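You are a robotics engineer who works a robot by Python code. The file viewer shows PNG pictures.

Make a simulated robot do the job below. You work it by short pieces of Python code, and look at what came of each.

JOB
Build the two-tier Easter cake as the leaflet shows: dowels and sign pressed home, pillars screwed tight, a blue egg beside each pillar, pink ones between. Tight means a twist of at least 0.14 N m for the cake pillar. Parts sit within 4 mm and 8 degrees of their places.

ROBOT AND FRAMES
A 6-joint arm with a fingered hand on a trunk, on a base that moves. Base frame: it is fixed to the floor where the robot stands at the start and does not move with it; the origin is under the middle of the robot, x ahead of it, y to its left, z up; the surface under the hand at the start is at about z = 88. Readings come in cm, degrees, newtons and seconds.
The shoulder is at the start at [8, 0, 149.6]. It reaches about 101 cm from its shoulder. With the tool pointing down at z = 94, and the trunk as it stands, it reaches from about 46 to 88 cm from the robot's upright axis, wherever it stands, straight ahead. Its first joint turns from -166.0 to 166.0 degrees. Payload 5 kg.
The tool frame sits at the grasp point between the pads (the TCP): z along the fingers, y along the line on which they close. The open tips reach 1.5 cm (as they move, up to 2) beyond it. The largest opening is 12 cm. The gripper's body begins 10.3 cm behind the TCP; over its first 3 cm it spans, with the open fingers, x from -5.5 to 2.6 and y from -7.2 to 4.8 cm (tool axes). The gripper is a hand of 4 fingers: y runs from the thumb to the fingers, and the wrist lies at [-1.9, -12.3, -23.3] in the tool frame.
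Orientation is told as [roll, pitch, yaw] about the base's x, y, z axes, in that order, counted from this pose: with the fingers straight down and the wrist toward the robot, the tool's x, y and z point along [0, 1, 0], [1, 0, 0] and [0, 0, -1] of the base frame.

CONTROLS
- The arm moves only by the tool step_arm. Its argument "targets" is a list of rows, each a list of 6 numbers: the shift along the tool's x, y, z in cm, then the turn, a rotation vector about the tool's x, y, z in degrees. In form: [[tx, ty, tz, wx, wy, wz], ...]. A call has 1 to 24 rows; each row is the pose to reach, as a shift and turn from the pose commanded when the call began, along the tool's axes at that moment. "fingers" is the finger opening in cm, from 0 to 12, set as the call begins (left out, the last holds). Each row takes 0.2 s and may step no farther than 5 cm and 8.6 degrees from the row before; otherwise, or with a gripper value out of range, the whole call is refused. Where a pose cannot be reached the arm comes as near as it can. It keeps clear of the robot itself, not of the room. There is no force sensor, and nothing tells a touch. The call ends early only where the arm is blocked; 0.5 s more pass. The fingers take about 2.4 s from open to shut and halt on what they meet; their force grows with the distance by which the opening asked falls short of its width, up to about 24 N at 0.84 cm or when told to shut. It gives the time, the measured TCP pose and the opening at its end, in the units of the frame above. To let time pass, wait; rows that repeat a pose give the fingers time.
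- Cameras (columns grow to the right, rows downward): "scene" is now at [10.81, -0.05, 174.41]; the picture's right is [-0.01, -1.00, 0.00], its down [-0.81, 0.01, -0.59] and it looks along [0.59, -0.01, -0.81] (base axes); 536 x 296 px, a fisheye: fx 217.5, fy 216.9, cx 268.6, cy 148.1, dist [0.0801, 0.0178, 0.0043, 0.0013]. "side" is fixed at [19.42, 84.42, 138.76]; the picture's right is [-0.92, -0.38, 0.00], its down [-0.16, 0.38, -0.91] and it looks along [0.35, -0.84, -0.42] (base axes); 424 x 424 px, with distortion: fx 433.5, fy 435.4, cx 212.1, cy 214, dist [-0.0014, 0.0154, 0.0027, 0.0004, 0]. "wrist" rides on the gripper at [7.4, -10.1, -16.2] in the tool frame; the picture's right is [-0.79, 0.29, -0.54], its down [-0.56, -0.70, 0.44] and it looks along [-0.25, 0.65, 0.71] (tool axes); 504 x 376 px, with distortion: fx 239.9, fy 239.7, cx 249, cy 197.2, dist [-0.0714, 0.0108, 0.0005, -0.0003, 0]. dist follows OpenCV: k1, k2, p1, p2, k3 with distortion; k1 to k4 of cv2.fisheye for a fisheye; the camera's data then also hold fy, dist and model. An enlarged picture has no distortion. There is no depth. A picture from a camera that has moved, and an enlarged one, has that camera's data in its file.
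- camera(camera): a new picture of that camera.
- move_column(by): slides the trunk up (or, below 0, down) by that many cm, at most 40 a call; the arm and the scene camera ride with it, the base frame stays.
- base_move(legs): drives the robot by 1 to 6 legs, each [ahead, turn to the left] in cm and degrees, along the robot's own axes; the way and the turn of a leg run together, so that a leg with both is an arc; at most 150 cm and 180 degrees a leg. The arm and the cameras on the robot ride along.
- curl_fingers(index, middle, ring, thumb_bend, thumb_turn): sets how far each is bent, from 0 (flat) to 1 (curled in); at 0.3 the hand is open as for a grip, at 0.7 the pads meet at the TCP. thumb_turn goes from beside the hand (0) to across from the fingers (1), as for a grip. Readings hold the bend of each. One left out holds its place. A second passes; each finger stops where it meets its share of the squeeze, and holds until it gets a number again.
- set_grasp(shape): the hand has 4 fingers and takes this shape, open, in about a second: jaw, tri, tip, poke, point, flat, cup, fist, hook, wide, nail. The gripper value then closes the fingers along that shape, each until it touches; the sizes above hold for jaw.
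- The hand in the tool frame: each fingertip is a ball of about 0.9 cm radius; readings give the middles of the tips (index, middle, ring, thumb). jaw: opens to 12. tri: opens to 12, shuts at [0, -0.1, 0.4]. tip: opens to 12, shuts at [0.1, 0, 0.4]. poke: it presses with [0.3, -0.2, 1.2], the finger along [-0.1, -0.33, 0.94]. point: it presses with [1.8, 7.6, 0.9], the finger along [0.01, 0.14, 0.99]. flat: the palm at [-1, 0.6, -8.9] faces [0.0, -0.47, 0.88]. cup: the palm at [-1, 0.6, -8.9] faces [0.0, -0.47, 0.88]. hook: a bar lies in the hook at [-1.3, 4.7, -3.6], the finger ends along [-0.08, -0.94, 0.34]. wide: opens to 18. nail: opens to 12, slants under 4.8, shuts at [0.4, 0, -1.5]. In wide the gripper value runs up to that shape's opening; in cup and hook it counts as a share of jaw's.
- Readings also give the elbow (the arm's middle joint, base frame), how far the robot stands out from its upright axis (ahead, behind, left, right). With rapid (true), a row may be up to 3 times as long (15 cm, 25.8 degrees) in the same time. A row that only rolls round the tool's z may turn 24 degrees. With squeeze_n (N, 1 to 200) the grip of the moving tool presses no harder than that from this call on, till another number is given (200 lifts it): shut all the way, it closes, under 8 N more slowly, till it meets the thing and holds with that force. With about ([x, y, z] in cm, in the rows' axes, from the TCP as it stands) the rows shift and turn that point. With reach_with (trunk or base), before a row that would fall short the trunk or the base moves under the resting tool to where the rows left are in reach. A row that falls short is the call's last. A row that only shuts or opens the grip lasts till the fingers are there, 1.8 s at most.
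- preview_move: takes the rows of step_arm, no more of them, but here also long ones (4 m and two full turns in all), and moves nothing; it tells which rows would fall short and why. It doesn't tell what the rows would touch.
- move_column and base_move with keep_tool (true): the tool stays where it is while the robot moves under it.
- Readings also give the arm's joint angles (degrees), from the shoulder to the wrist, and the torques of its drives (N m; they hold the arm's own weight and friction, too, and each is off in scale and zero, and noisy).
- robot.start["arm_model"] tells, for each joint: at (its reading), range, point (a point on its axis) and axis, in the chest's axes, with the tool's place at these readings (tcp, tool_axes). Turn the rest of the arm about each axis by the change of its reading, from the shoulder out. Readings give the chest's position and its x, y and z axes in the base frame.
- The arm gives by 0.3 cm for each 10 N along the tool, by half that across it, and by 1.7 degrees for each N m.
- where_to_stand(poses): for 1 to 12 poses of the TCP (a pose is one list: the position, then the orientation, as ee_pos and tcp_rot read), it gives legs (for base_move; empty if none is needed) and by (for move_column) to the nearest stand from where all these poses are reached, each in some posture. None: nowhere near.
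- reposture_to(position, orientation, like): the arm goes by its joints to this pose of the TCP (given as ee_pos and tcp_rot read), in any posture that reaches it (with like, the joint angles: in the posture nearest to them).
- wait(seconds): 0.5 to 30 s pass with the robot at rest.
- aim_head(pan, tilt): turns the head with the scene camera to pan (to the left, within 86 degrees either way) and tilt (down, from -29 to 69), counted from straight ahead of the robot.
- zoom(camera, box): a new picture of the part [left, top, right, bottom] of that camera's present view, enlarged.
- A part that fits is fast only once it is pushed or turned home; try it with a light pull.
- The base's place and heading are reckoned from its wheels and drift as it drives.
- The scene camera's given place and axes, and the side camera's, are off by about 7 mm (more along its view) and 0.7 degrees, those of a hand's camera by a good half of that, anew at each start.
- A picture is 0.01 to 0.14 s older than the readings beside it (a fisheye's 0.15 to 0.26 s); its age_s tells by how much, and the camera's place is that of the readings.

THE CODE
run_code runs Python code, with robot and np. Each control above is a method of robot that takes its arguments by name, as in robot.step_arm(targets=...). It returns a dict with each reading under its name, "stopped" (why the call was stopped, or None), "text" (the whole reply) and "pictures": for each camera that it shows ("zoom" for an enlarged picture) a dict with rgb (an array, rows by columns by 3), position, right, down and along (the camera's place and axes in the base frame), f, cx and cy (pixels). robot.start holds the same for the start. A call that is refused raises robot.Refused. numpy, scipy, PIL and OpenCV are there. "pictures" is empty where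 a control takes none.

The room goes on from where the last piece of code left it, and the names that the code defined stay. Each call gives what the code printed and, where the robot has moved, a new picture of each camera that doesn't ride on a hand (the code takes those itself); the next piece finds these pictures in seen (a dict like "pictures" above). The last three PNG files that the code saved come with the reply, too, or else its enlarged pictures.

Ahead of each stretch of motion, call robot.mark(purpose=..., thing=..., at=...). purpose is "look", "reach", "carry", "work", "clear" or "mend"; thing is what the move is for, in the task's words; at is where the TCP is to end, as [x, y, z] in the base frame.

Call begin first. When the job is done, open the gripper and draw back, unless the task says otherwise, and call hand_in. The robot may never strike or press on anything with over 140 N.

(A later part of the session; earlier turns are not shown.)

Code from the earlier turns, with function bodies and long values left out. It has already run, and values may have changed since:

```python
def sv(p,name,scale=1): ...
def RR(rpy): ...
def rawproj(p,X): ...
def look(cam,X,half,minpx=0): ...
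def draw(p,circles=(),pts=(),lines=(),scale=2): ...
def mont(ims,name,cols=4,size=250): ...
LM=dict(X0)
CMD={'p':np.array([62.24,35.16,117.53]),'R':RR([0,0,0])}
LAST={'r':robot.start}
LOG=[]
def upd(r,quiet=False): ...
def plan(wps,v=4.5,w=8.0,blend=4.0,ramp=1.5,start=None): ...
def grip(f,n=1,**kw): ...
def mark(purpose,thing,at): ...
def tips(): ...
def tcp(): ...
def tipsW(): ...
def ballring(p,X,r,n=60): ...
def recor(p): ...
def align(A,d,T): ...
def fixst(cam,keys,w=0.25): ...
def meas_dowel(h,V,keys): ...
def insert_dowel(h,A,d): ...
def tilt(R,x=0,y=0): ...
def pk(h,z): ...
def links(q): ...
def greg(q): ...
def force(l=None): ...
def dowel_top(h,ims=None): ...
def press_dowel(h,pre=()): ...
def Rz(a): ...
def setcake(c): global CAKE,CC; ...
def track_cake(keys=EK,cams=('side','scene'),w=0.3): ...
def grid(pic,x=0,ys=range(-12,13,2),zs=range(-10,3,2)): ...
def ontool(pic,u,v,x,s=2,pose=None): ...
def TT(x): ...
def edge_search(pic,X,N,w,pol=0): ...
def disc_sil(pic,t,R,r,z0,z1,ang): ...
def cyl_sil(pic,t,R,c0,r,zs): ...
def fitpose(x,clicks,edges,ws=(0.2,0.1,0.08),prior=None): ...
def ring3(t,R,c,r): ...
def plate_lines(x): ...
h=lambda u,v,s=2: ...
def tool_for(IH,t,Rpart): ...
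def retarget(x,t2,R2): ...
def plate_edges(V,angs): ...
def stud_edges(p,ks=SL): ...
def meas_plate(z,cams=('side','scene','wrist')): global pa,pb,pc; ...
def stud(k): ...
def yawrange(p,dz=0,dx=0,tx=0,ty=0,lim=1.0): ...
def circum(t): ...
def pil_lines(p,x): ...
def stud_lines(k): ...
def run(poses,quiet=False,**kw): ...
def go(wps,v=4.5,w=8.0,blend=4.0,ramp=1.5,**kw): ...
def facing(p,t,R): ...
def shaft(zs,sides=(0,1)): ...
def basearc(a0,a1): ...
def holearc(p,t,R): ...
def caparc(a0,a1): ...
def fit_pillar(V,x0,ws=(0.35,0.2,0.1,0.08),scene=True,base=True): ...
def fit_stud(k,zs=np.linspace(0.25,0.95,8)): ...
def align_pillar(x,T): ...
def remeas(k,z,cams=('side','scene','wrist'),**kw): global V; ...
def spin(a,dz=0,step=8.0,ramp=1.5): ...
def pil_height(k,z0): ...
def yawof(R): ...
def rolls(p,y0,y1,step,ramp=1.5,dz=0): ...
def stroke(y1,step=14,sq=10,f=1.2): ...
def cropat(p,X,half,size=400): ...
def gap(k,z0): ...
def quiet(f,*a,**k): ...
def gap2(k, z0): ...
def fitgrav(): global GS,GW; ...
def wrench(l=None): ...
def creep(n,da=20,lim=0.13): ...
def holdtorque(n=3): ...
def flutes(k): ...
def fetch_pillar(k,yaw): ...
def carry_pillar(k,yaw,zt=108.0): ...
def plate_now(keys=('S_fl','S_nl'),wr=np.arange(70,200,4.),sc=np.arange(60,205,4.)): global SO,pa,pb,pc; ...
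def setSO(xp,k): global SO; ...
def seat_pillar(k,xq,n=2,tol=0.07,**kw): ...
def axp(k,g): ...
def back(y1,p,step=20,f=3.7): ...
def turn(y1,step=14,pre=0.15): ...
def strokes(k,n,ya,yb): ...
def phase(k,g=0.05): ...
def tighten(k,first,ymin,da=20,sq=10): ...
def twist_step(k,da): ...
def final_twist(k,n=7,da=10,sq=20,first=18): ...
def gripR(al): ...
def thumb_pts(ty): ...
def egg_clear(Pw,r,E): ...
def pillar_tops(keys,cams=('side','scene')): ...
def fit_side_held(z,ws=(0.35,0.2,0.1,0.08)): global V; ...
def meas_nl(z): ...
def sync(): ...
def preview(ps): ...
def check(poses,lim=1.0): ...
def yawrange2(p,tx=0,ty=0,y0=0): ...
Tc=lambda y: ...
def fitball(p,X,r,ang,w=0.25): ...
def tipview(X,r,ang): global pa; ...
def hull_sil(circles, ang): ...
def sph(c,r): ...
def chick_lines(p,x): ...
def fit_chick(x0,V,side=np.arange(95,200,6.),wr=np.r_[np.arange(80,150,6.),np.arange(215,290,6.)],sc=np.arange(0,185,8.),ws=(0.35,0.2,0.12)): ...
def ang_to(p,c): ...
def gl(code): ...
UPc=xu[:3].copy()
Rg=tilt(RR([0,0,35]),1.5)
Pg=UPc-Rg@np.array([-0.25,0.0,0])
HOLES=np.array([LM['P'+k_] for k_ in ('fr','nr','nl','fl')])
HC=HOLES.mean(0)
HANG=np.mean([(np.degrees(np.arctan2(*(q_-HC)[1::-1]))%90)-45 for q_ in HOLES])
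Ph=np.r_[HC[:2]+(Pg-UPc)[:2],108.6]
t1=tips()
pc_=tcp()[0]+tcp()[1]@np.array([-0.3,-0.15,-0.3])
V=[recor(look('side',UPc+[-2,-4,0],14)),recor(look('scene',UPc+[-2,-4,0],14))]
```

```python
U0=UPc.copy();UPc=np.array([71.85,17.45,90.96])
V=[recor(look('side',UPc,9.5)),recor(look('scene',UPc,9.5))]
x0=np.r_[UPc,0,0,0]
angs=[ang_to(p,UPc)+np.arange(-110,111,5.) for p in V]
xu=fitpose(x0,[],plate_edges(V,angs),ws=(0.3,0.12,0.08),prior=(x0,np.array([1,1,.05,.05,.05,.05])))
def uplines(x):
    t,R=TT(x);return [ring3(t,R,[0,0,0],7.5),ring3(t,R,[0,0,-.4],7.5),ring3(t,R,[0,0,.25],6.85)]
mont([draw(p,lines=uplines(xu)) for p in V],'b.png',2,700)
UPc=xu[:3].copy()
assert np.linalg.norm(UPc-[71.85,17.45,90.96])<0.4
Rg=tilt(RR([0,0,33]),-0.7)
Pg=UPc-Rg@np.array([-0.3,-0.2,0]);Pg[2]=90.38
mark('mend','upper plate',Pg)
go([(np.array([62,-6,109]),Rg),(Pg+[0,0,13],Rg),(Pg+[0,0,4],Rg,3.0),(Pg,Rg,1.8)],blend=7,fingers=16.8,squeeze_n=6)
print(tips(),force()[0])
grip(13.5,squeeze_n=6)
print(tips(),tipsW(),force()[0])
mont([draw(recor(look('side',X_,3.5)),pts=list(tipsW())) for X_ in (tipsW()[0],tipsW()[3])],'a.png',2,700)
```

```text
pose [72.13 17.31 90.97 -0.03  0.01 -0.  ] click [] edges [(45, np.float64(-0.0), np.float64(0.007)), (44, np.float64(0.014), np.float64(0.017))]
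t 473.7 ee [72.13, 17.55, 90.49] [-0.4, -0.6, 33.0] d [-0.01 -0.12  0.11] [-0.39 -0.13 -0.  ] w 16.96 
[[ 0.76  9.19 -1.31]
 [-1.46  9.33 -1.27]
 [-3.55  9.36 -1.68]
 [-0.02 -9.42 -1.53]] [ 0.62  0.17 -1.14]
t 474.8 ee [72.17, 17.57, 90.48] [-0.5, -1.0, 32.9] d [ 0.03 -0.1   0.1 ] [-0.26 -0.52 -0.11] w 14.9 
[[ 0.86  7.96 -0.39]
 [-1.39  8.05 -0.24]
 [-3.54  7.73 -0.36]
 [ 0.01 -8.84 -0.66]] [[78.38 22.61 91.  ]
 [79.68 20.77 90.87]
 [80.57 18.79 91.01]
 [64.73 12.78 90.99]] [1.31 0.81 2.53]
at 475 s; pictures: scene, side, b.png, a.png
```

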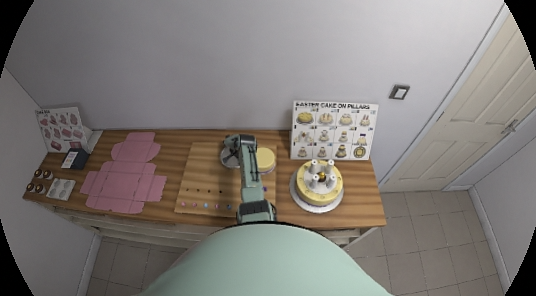

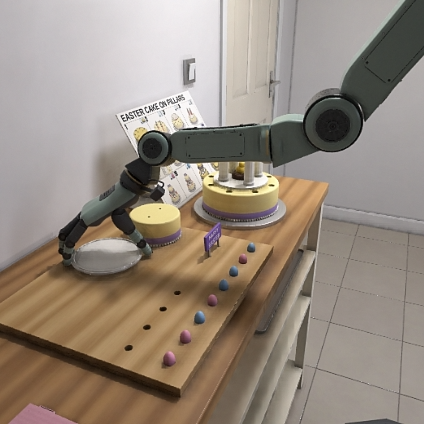

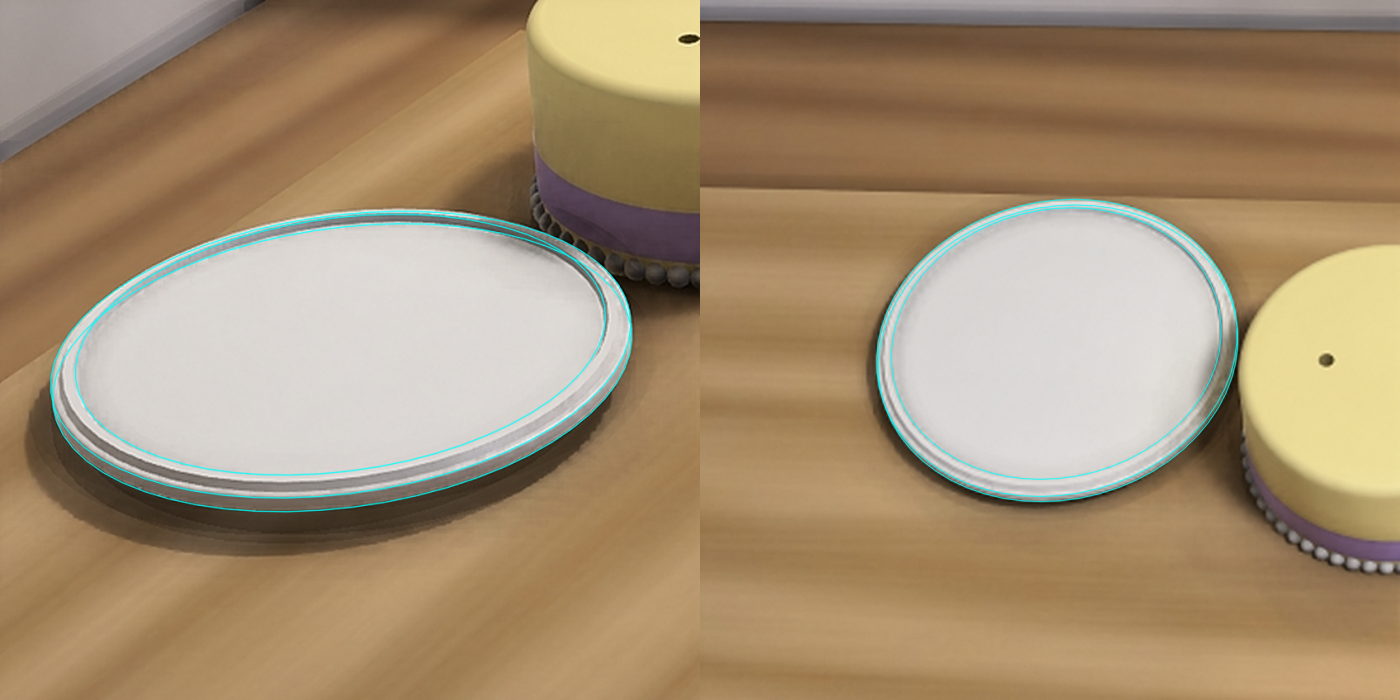

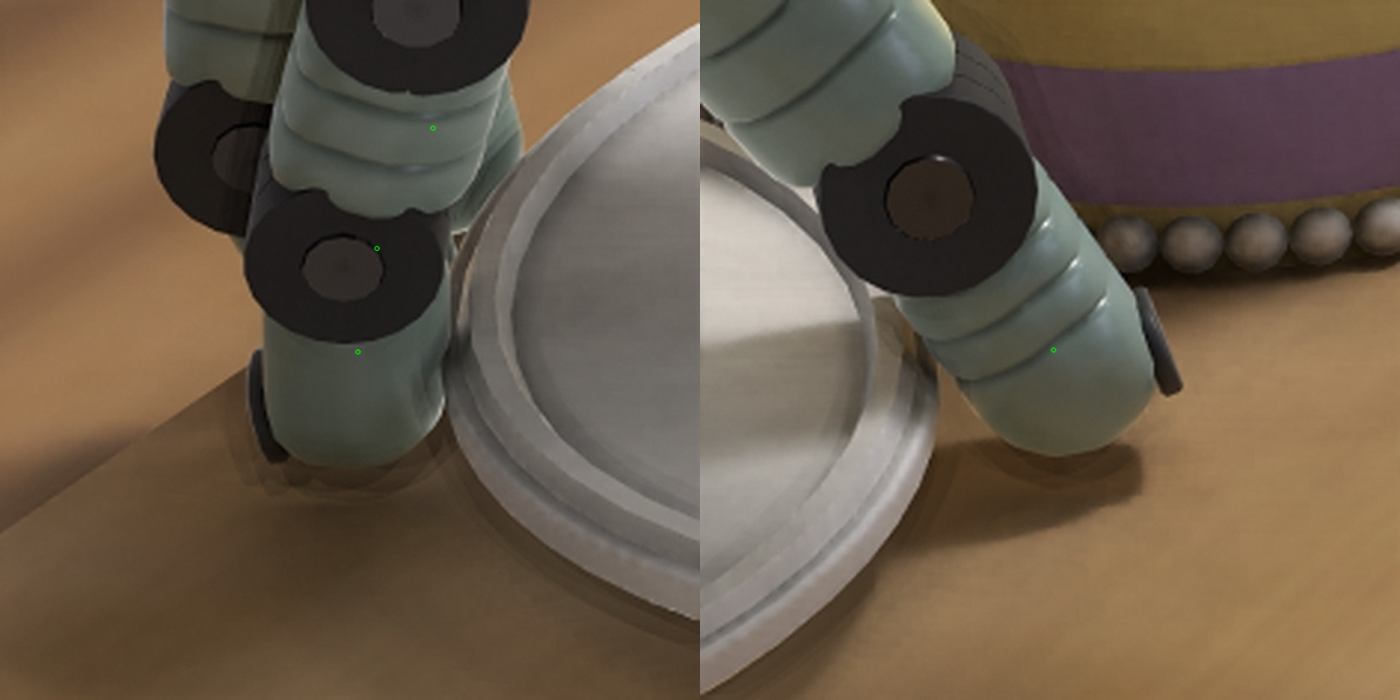

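```python
print(LAST['r']['text'])
print({k_:v_ for k_,v_ in robot.start.items() if 'bend' in k_ or 'finger' in k_ or 'curl' in k_})
V=[recor(look('side',UPc,10.5)),recor(look('wrist',UPc,11))]
mont([draw(p,lines=uplines(xu)) for p in V],'a.png',2,900)
```

```text
clock: 474.8
ee_pos: [72.17, 17.57, 90.48]
tcp_rot: [-0.5, -1.0, 32.9]
gripper_width: 14.9
shape: wide
bend: [0.26, 0.25, 0.26, 0.0, 1.0]
fingertips: [[0.86, 7.96, -0.39], [-1.39, 8.05, -0.24], [-3.54, 7.73, -0.36], [0.01, -8.84, -0.66]]
joint angles: [-9.6, 27.1, 0.0, 56.6, 18.4, -49.4, -31.3]
joint torques: [0.09, 21.43, 0.56, 9.32, 0.3, 0.5, -0.05]
elbow: [29.7, 3.75, 121.05]
joints allow a turn about the tool's z of: [90.0, -30.0]
trunk travel left (down, up): [-83.5, 0.5]
robot x, y, heading: [0.2, 0.44, 0.1]
stands out: [82.3, 29.6, 33.8, 33.8]
chest position: [-0.08, 0.08, 155.53]
chest axes: [[1.0, 0.0, 0.0], [0.0, 1.0, 0.0], [0.0, 0.0, 1.0]]
head pan, tilt: [-0.6, 53.9]
{'bend': [0.3, 0.3, 0.3, 0.3, 0.97], 'fingertips': [[0.77, 6.79, 0.44], [-1.43, 6.95, 0.4], [-3.56, 6.94, -0.04], [0.03, -6.89, 0.2]]}
at 475 s; pictures: a.png
```

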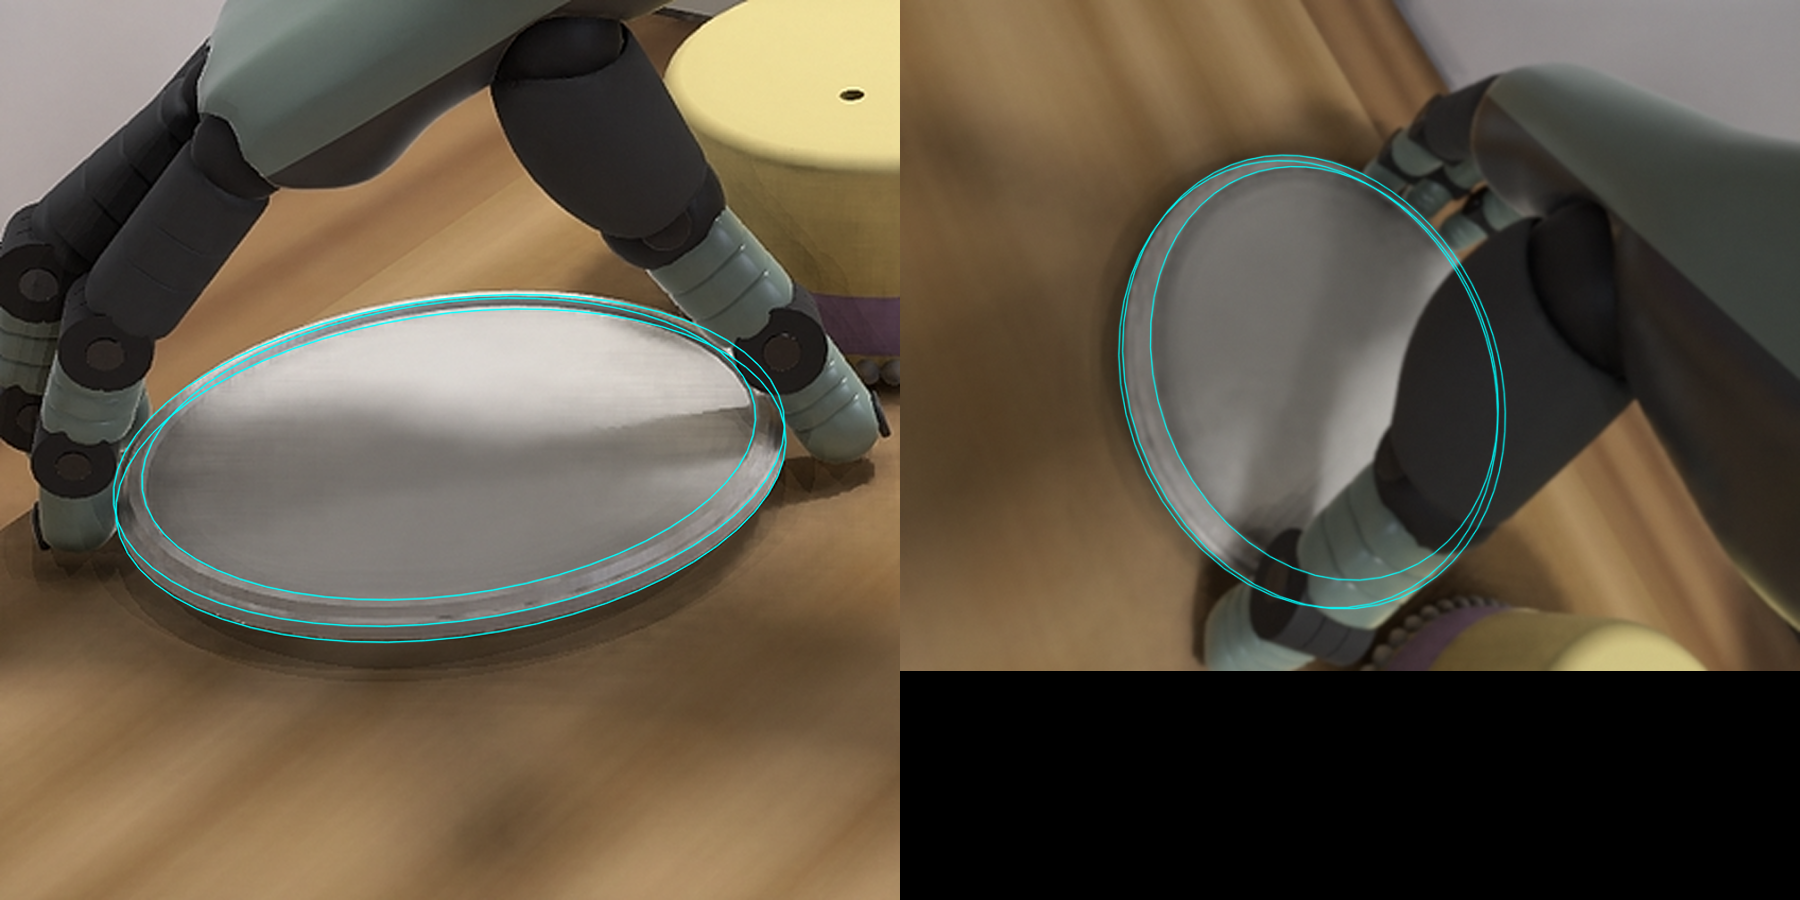

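```python
Rg=tilt(RR([0,0,33]),3.5)
Pg=UPc-RR([0,0,33])@np.array([-0.35,0.8,0]);Pg[2]=90.18
mark('mend','upper plate',Pg)
ps=[(CMD['p'].copy(),CMD['R'].copy())]*3+plan([(Pg,Rg,0.6)],w=2.5)
run(check(ps),fingers=17.4)
print(tips(),LAST['r']['bend'])
upd(robot.curl_fingers(thumb_bend=0.17))
print(tips(),LAST['r']['bend'],tipsW(),force()[0])
mont([draw(recor(look('side',X_,3.5)),pts=list(tipsW()),lines=uplines(xu)) for X_ in (tipsW()[0],tipsW()[3])],'a.png',2,700)
```

```text
t 477.5 ee [71.4, 16.99, 90.16] [-0.2, 3.4, 33.0] d [ 0.13 -0.18 -0.02] [-0.11 -0.19  0.01] w 17.39 
[[ 0.76  9.55 -1.66]
 [-1.54  9.66 -1.49]
 [-3.49  9.65 -1.98]
 [ 0.05 -9.7  -1.71]] [0.16, 0.17, 0.14, 0.0, 1.0]
t 478.8 ee [71.36, 16.98, 90.12] [-0.3, 3.5, 33.0] d [ 0.09 -0.19 -0.06] [-0.25 -0.16  0.02] w 16.71 
[[ 0.76  9.55 -1.66]
 [-1.54  9.66 -1.49]
 [-3.49  9.65 -1.98]
 [-0.82 -8.63 -0.74]] [0.16, 0.17, 0.14, 0.16, 1.0] [[79.02 22.87 91.19]
 [80.36 21.   91.03]
 [81.44 19.37 91.53]
 [64.62 11.63 91.39]] [-0.29 -0.24  0.13]
at 479 s; pictures: scene, side, a.png
```

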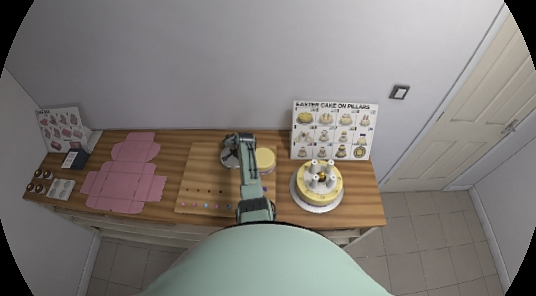

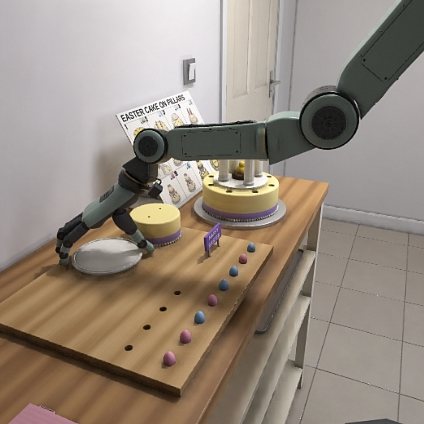

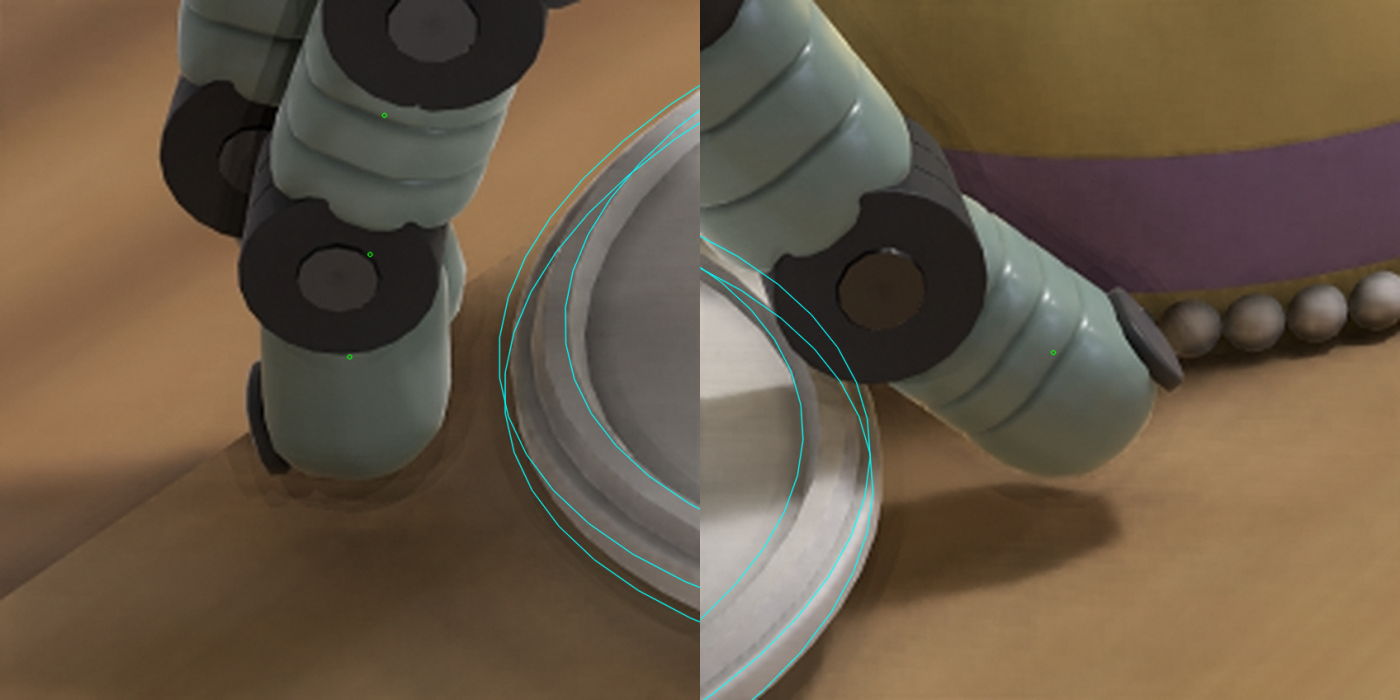

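```python
S_=robot.start['pictures'];print(S_.keys(),robot.start['ee_pos'],robot.start['tcp_rot'])
p=S_['side'];X_=np.array(robot.start['ee_pos'])+[0,0,4]
c_=rawproj(p,X_);print(c_)
im=p['rgb'][int(c_[1]-60):int(c_[1]+60),int(c_[0]-70):int(c_[0]+70)]
sv(im,'a.png',7)
sv(look('side',tipsW()[3]+[1,1,4],7),'b.png',2)
import glob,os
print(sorted(glob.glob('*.png')))
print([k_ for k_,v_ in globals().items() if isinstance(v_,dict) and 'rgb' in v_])
```

```text
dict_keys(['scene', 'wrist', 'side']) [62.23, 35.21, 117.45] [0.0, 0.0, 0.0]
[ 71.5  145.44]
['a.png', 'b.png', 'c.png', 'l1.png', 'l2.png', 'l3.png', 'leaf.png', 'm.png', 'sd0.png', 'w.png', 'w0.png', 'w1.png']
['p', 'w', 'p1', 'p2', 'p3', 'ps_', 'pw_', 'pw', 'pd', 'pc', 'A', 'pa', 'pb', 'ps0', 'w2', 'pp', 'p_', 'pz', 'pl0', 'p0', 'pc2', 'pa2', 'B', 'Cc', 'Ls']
at 479 s; pictures: a.png, b.png
```

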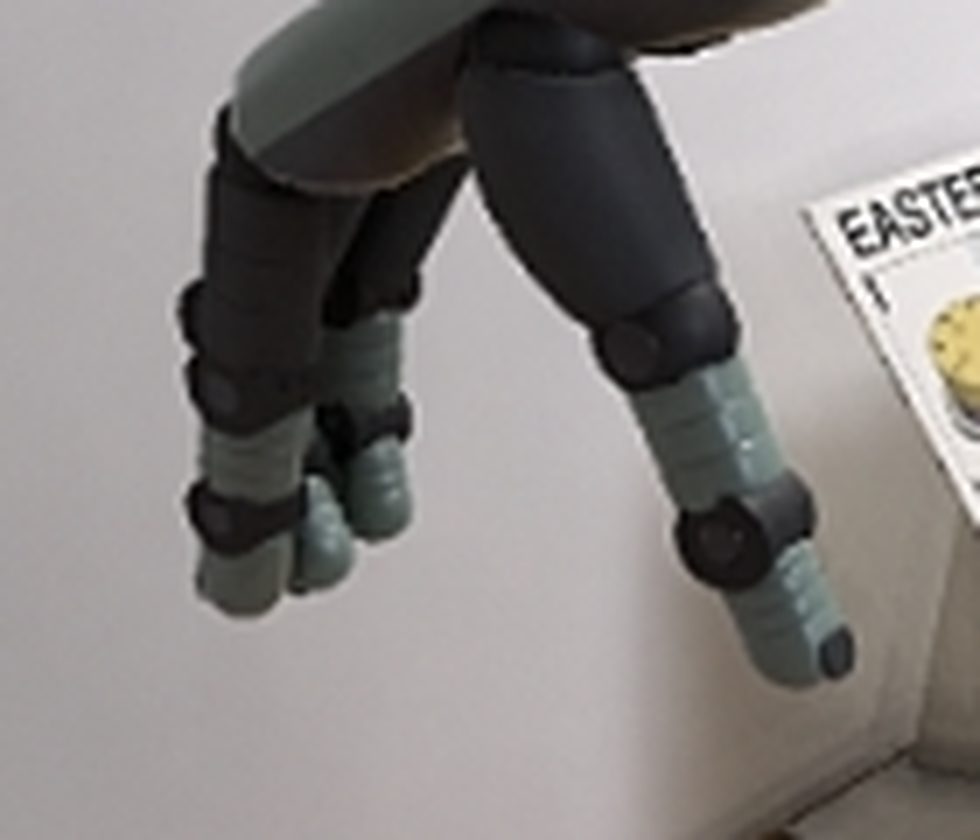

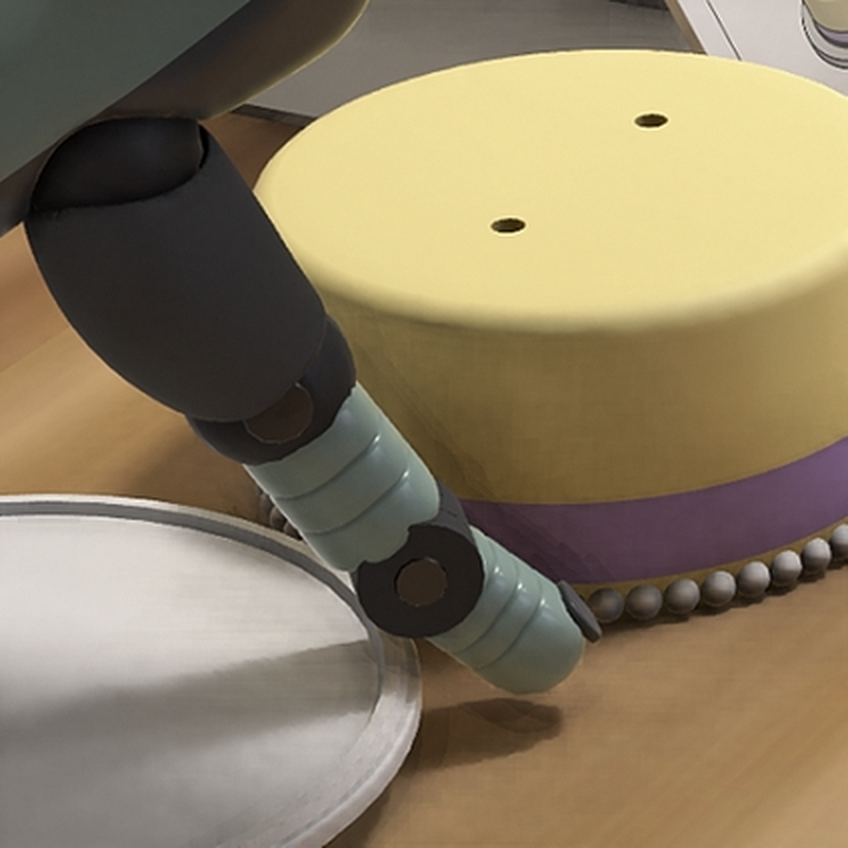

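```python
mark('mend','upper plate',Pg)
go([(Pg+[0,0,2.9],Rg,2.0)])
grip(13.5,squeeze_n=6)
print(tips(),LAST['r']['bend'])
upd(robot.curl_fingers(index=0.15,middle=0.15,ring=0.15))
print(tips(),LAST['r']['bend'],tipsW())
V=[recor(look('side',UPc,10.5)),recor(look('wrist',UPc,11)),recor(look('scene',UPc,9.5))]
angs=[ang_to(V[0],UPc)+np.arange(-75,76,5.),np.arange(70,190,5.),np.arange(110,200,5.)]
x0=xu.copy();x0[:2]-=[0.12,0.08]
xu=fitpose(x0,[],plate_edges(V,angs),ws=(0.2,0.1,0.08),prior=(x0,np.array([1,1,.03,.05,.05,.05])))
mont([draw(p,lines=uplines(xu),pts=list(tipsW())) for p in V],'a.png',3,660)
```

```text
t 479.9 ee [71.3, 17.18, 93.12] [-0.3, 3.4, 33.0] d [0.03 0.01 0.04] [-0.2  -0.25  0.02] w 16.35 
t 481.8 ee [71.29, 17.19, 93.12] [-0.3, 3.5, 33.0] d [0.02 0.02 0.04] [-0.25 -0.16  0.02] w 13.48 
[[ 0.87  7.53  0.1 ]
 [-1.36  7.71  0.03]
 [-3.45  7.85 -0.39]
 [ 0.01 -7.85 -0.25]] [0.28, 0.27, 0.26, 0.13, 0.97]
t 483.1 ee [71.29, 17.19, 93.12] [-0.3, 3.5, 33.0] d [0.02 0.02 0.04] [-0.25 -0.16  0.02] w 15.14 
[[ 1.1   8.81 -0.66]
 [-1.42  8.46 -0.11]
 [-3.73  8.64 -0.82]
 [ 0.01 -7.85 -0.25]] [0.2, 0.23, 0.2, 0.06, 1.0] [[78.1  22.93 93.24]
 [79.15 20.6  92.72]
 [80.59 18.79 93.43]
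 [64.73 12.94 93.85]]
pose [72.07 17.21 90.96 -0.04  0.02 -0.  ] click [] edges [(31, np.float64(0.004), np.float64(0.007)), (18, np.float64(0.044), np.float64(0.046)), (18, np.float64(-0.016), np.float64(0.016))]
at 483 s; pictures: scene, side, a.png
```

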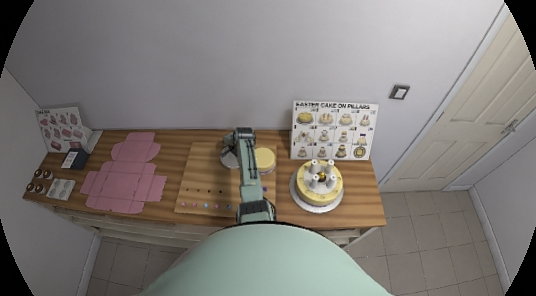

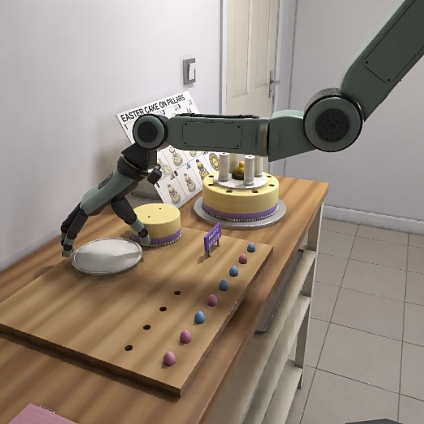

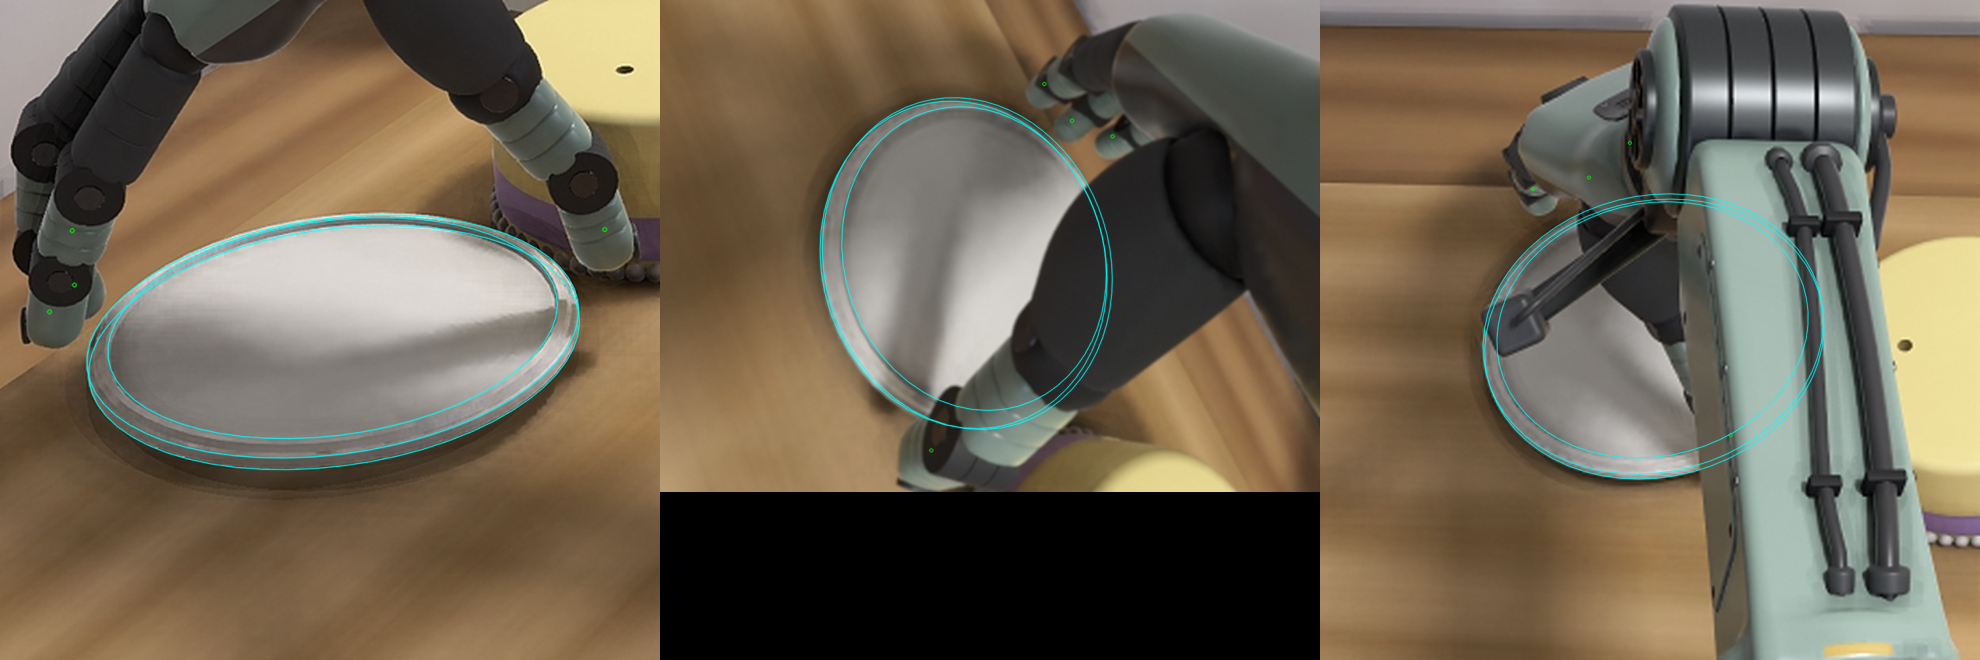

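```python
pv=robot.preview_move(targets=[[0,0,0,0,0,0]]);FT_=np.array(pv['fingertips at the last pose, as now bent (base frame)'])
print(FT_,(FT_-CMD['p'])@CMD['R'])
r_=robot.camera(camera='side');print([k_ for k_ in r_.keys()])
print((FT_[:,:2]-xu[:2]), np.linalg.norm(FT_[:,:2]-xu[:2],axis=1))
V=[recor(look('side',X_,3.5)) for X_ in (FT_[0],FT_[3])]+[recor(look('wrist',X_,3.5)) for X_ in (FT_[1],FT_[3])]
mont([draw(p,pts=list(FT_),lines=[ballring(p,X_,0.9) for X_ in FT_]) for p in V],'a.png',2,650)
```

```text
[[78.1 22.8 93.1]
 [79.1 20.5 92.6]
 [80.7 18.7 93.3]
 [64.8 12.8 93.7]] [[ 1.    8.78 -0.56]
 [-1.47  8.39 -0.03]
 [-3.85  8.71 -0.75]
 [-0.14 -7.83 -0.14]]
['stopped', 'text', 'taken', 'pictures']
[[ 6.03  5.59]
 [ 7.03  3.29]
 [ 8.63  1.49]
 [-7.27 -4.41]] [8.22 7.76 8.75 8.51]
at 483 s; pictures: scene, side, a.png
```

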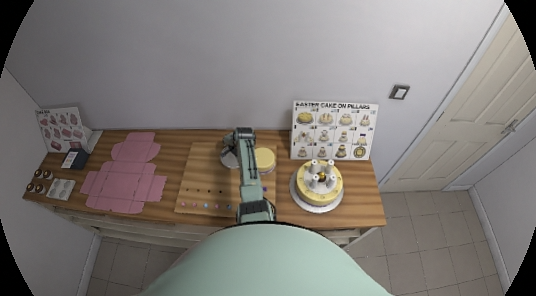

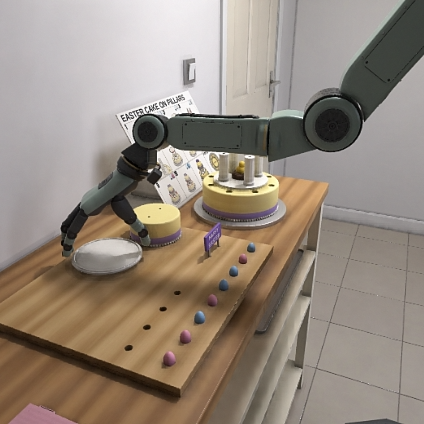

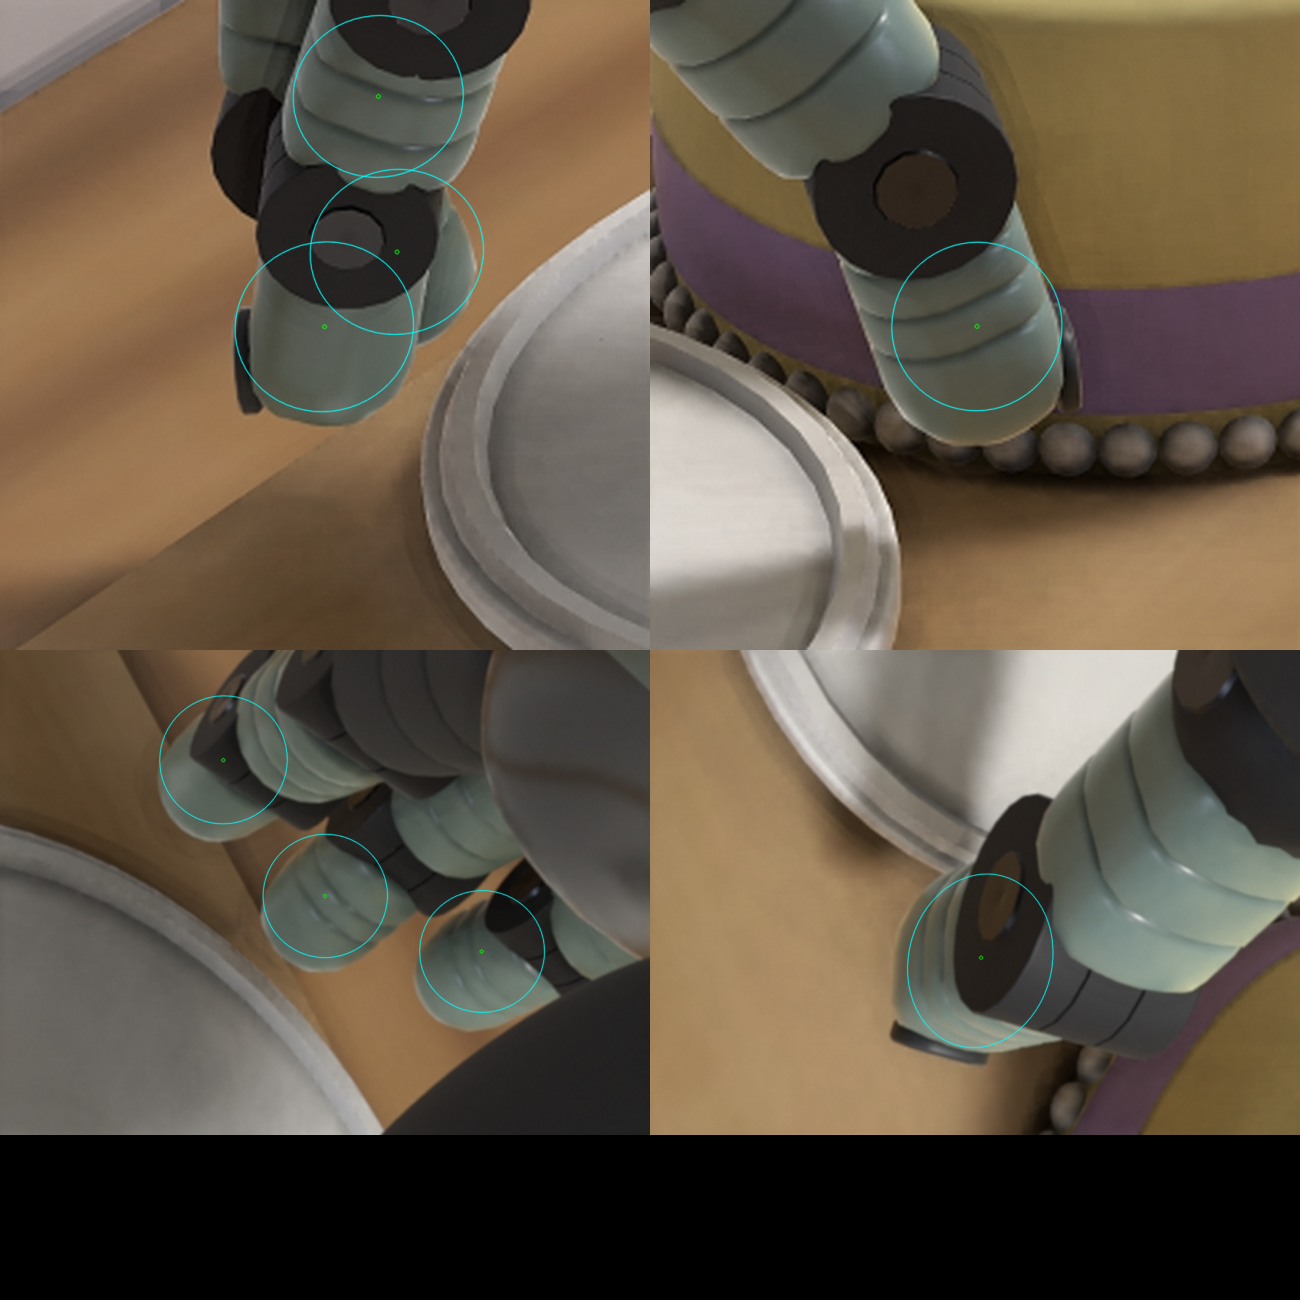

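```python
UPc=xu[:3].copy()
upd(robot.curl_fingers(index=0.07,middle=0.04,ring=0.1))
t1=tips();print(t1,LAST['r']['bend'])
Rg=tilt(RR([0,0,33]),2.2)
Pg=UPc-RR([0,0,33])@np.array([-0.25,0.85,0]);Pg[2]=90.58
W_=Pg+t1@Rg.T;rad=np.linalg.norm(W_[:,:2]-UPc[:2],axis=1);print(rad,W_[:,2])
if rad[:3].min()>8.45:
    mark('mend','upper plate',Pg)
    go([(Pg,Rg,1.2)])
    print(force()[0])
    upd(robot.curl_fingers(index=0.26,middle=0.26,ring=0.28))
    print(tips(),LAST['r']['bend'],force()[0])
FT_=tipsW()
V=[recor(look('side',X_,3.5)) for X_ in (FT_[0],FT_[3])]+[recor(look('wrist',X_,3.5)) for X_ in (FT_[1],FT_[3])]
mont([draw(p,lines=uplines(xu)[:1]) for p in V],'a.png',2,650)
```

```text
t 484.4 ee [71.29, 17.19, 93.12] [-0.3, 3.5, 33.0] d [0.02 0.02 0.04] [-0.25 -0.16  0.02] w 16.22 
[[ 1.29  9.89 -1.42]
 [-1.39 10.02 -0.66]
 [-3.94  9.83 -1.32]
 [ 0.01 -7.85 -0.25]] [0.12, 0.15, 0.14, 0.11, 1.0]
[9.22 9.26 9.75 8.69] [91.62 90.85 91.52 91.13]
t 485.7 ee [71.17, 16.85, 90.46] [-0.3, 2.0, 33.1] d [-0.05 -0.11 -0.12] [-0.14 -0.33  0.11] w 16.91 
[-0.44  0.14  0.26]
t 487.0 ee [71.47, 17.02, 90.6] [-0.1, 1.5, 33.0] d [0.25 0.06 0.02] [ 0.3  -0.64  0.  ] w 15.22 
[[ 0.91  8.44 -0.39]
 [-1.36  9.26 -0.17]
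 [-3.75  8.72 -0.64]
 [-0.01 -8.07 -0.28]] [0.2, 0.19, 0.2, 0.06, 1.0] [2.05 1.47 2.65]
at 487 s; pictures: scene, side, a.png
```

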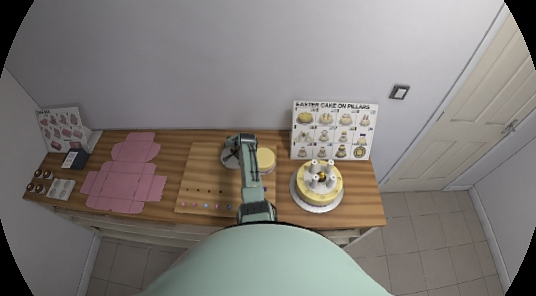

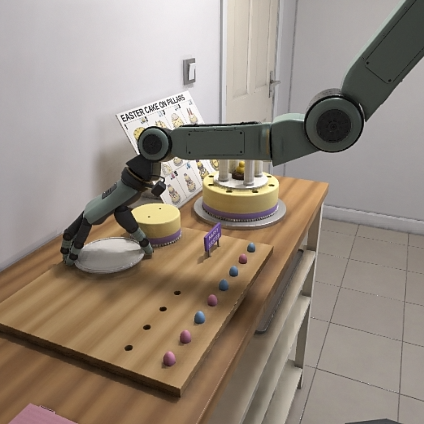

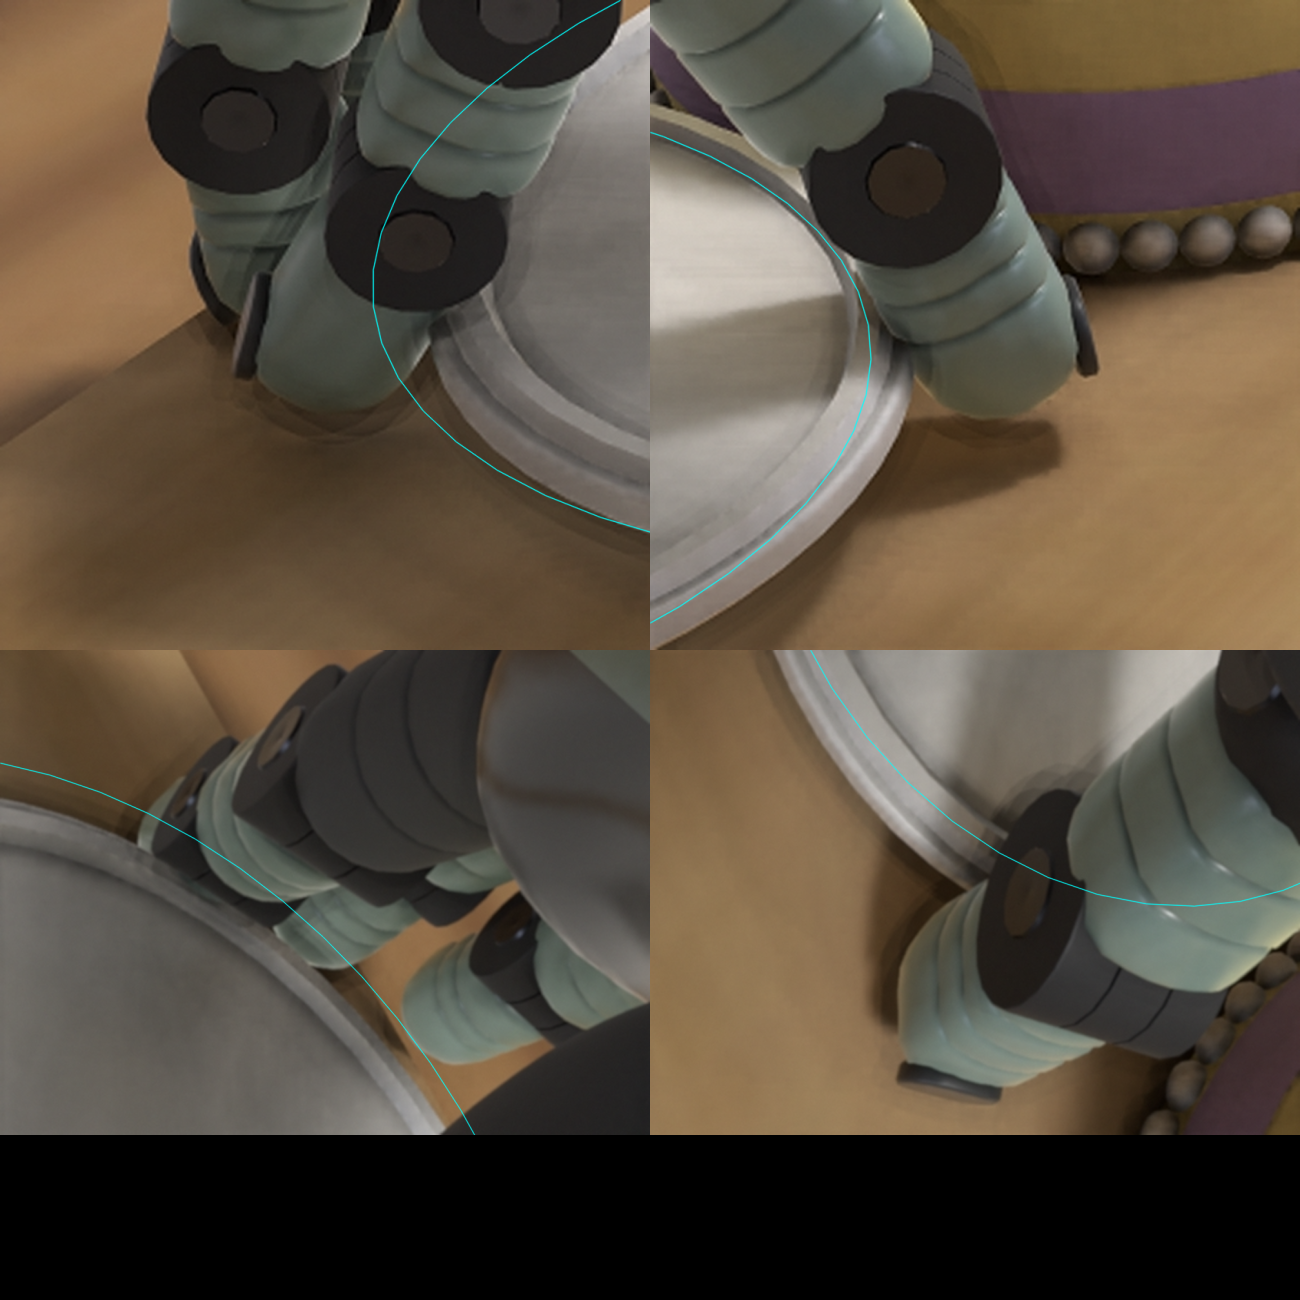

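```python
Rg=tilt(RR([0,0,33]),1.0);Pg=Pg.copy();Pg[2]=90.56
run([(Pg,Rg)]*5,fingers=13.5,squeeze_n=7)
print(tips(),LAST['r']['bend'],force()[0],tipsW())
FT_=tipsW()
V=[recor(look('side',X_,3.5)) for X_ in (FT_[0],FT_[3])]+[recor(look('wrist',X_,3.5)) for X_ in (FT_[1],FT_[3])]
mont([draw(p) for p in V],'a.png',2,650)
```

```text
t 488.5 ee [71.51, 16.98, 90.98] [-0.3, 0.0, 33.0] d [0.29 0.02 0.42] [ 0.29 -1.    0.  ] w 13.84 
[[ 1.    7.85 -0.04]
 [-1.48  7.77  0.09]
 [-3.65  7.2  -0.09]
 [-0.12 -8.64 -0.73]] [0.25, 0.26, 0.29, 0.0, 1.0] [3.46 2.02 5.78] [[77.55 22.09 91.01]
 [78.83 19.97 90.9 ]
 [79.54 17.84 91.09]
 [64.33 12.18 91.71]]
at 488 s; pictures: scene, side, a.png
```

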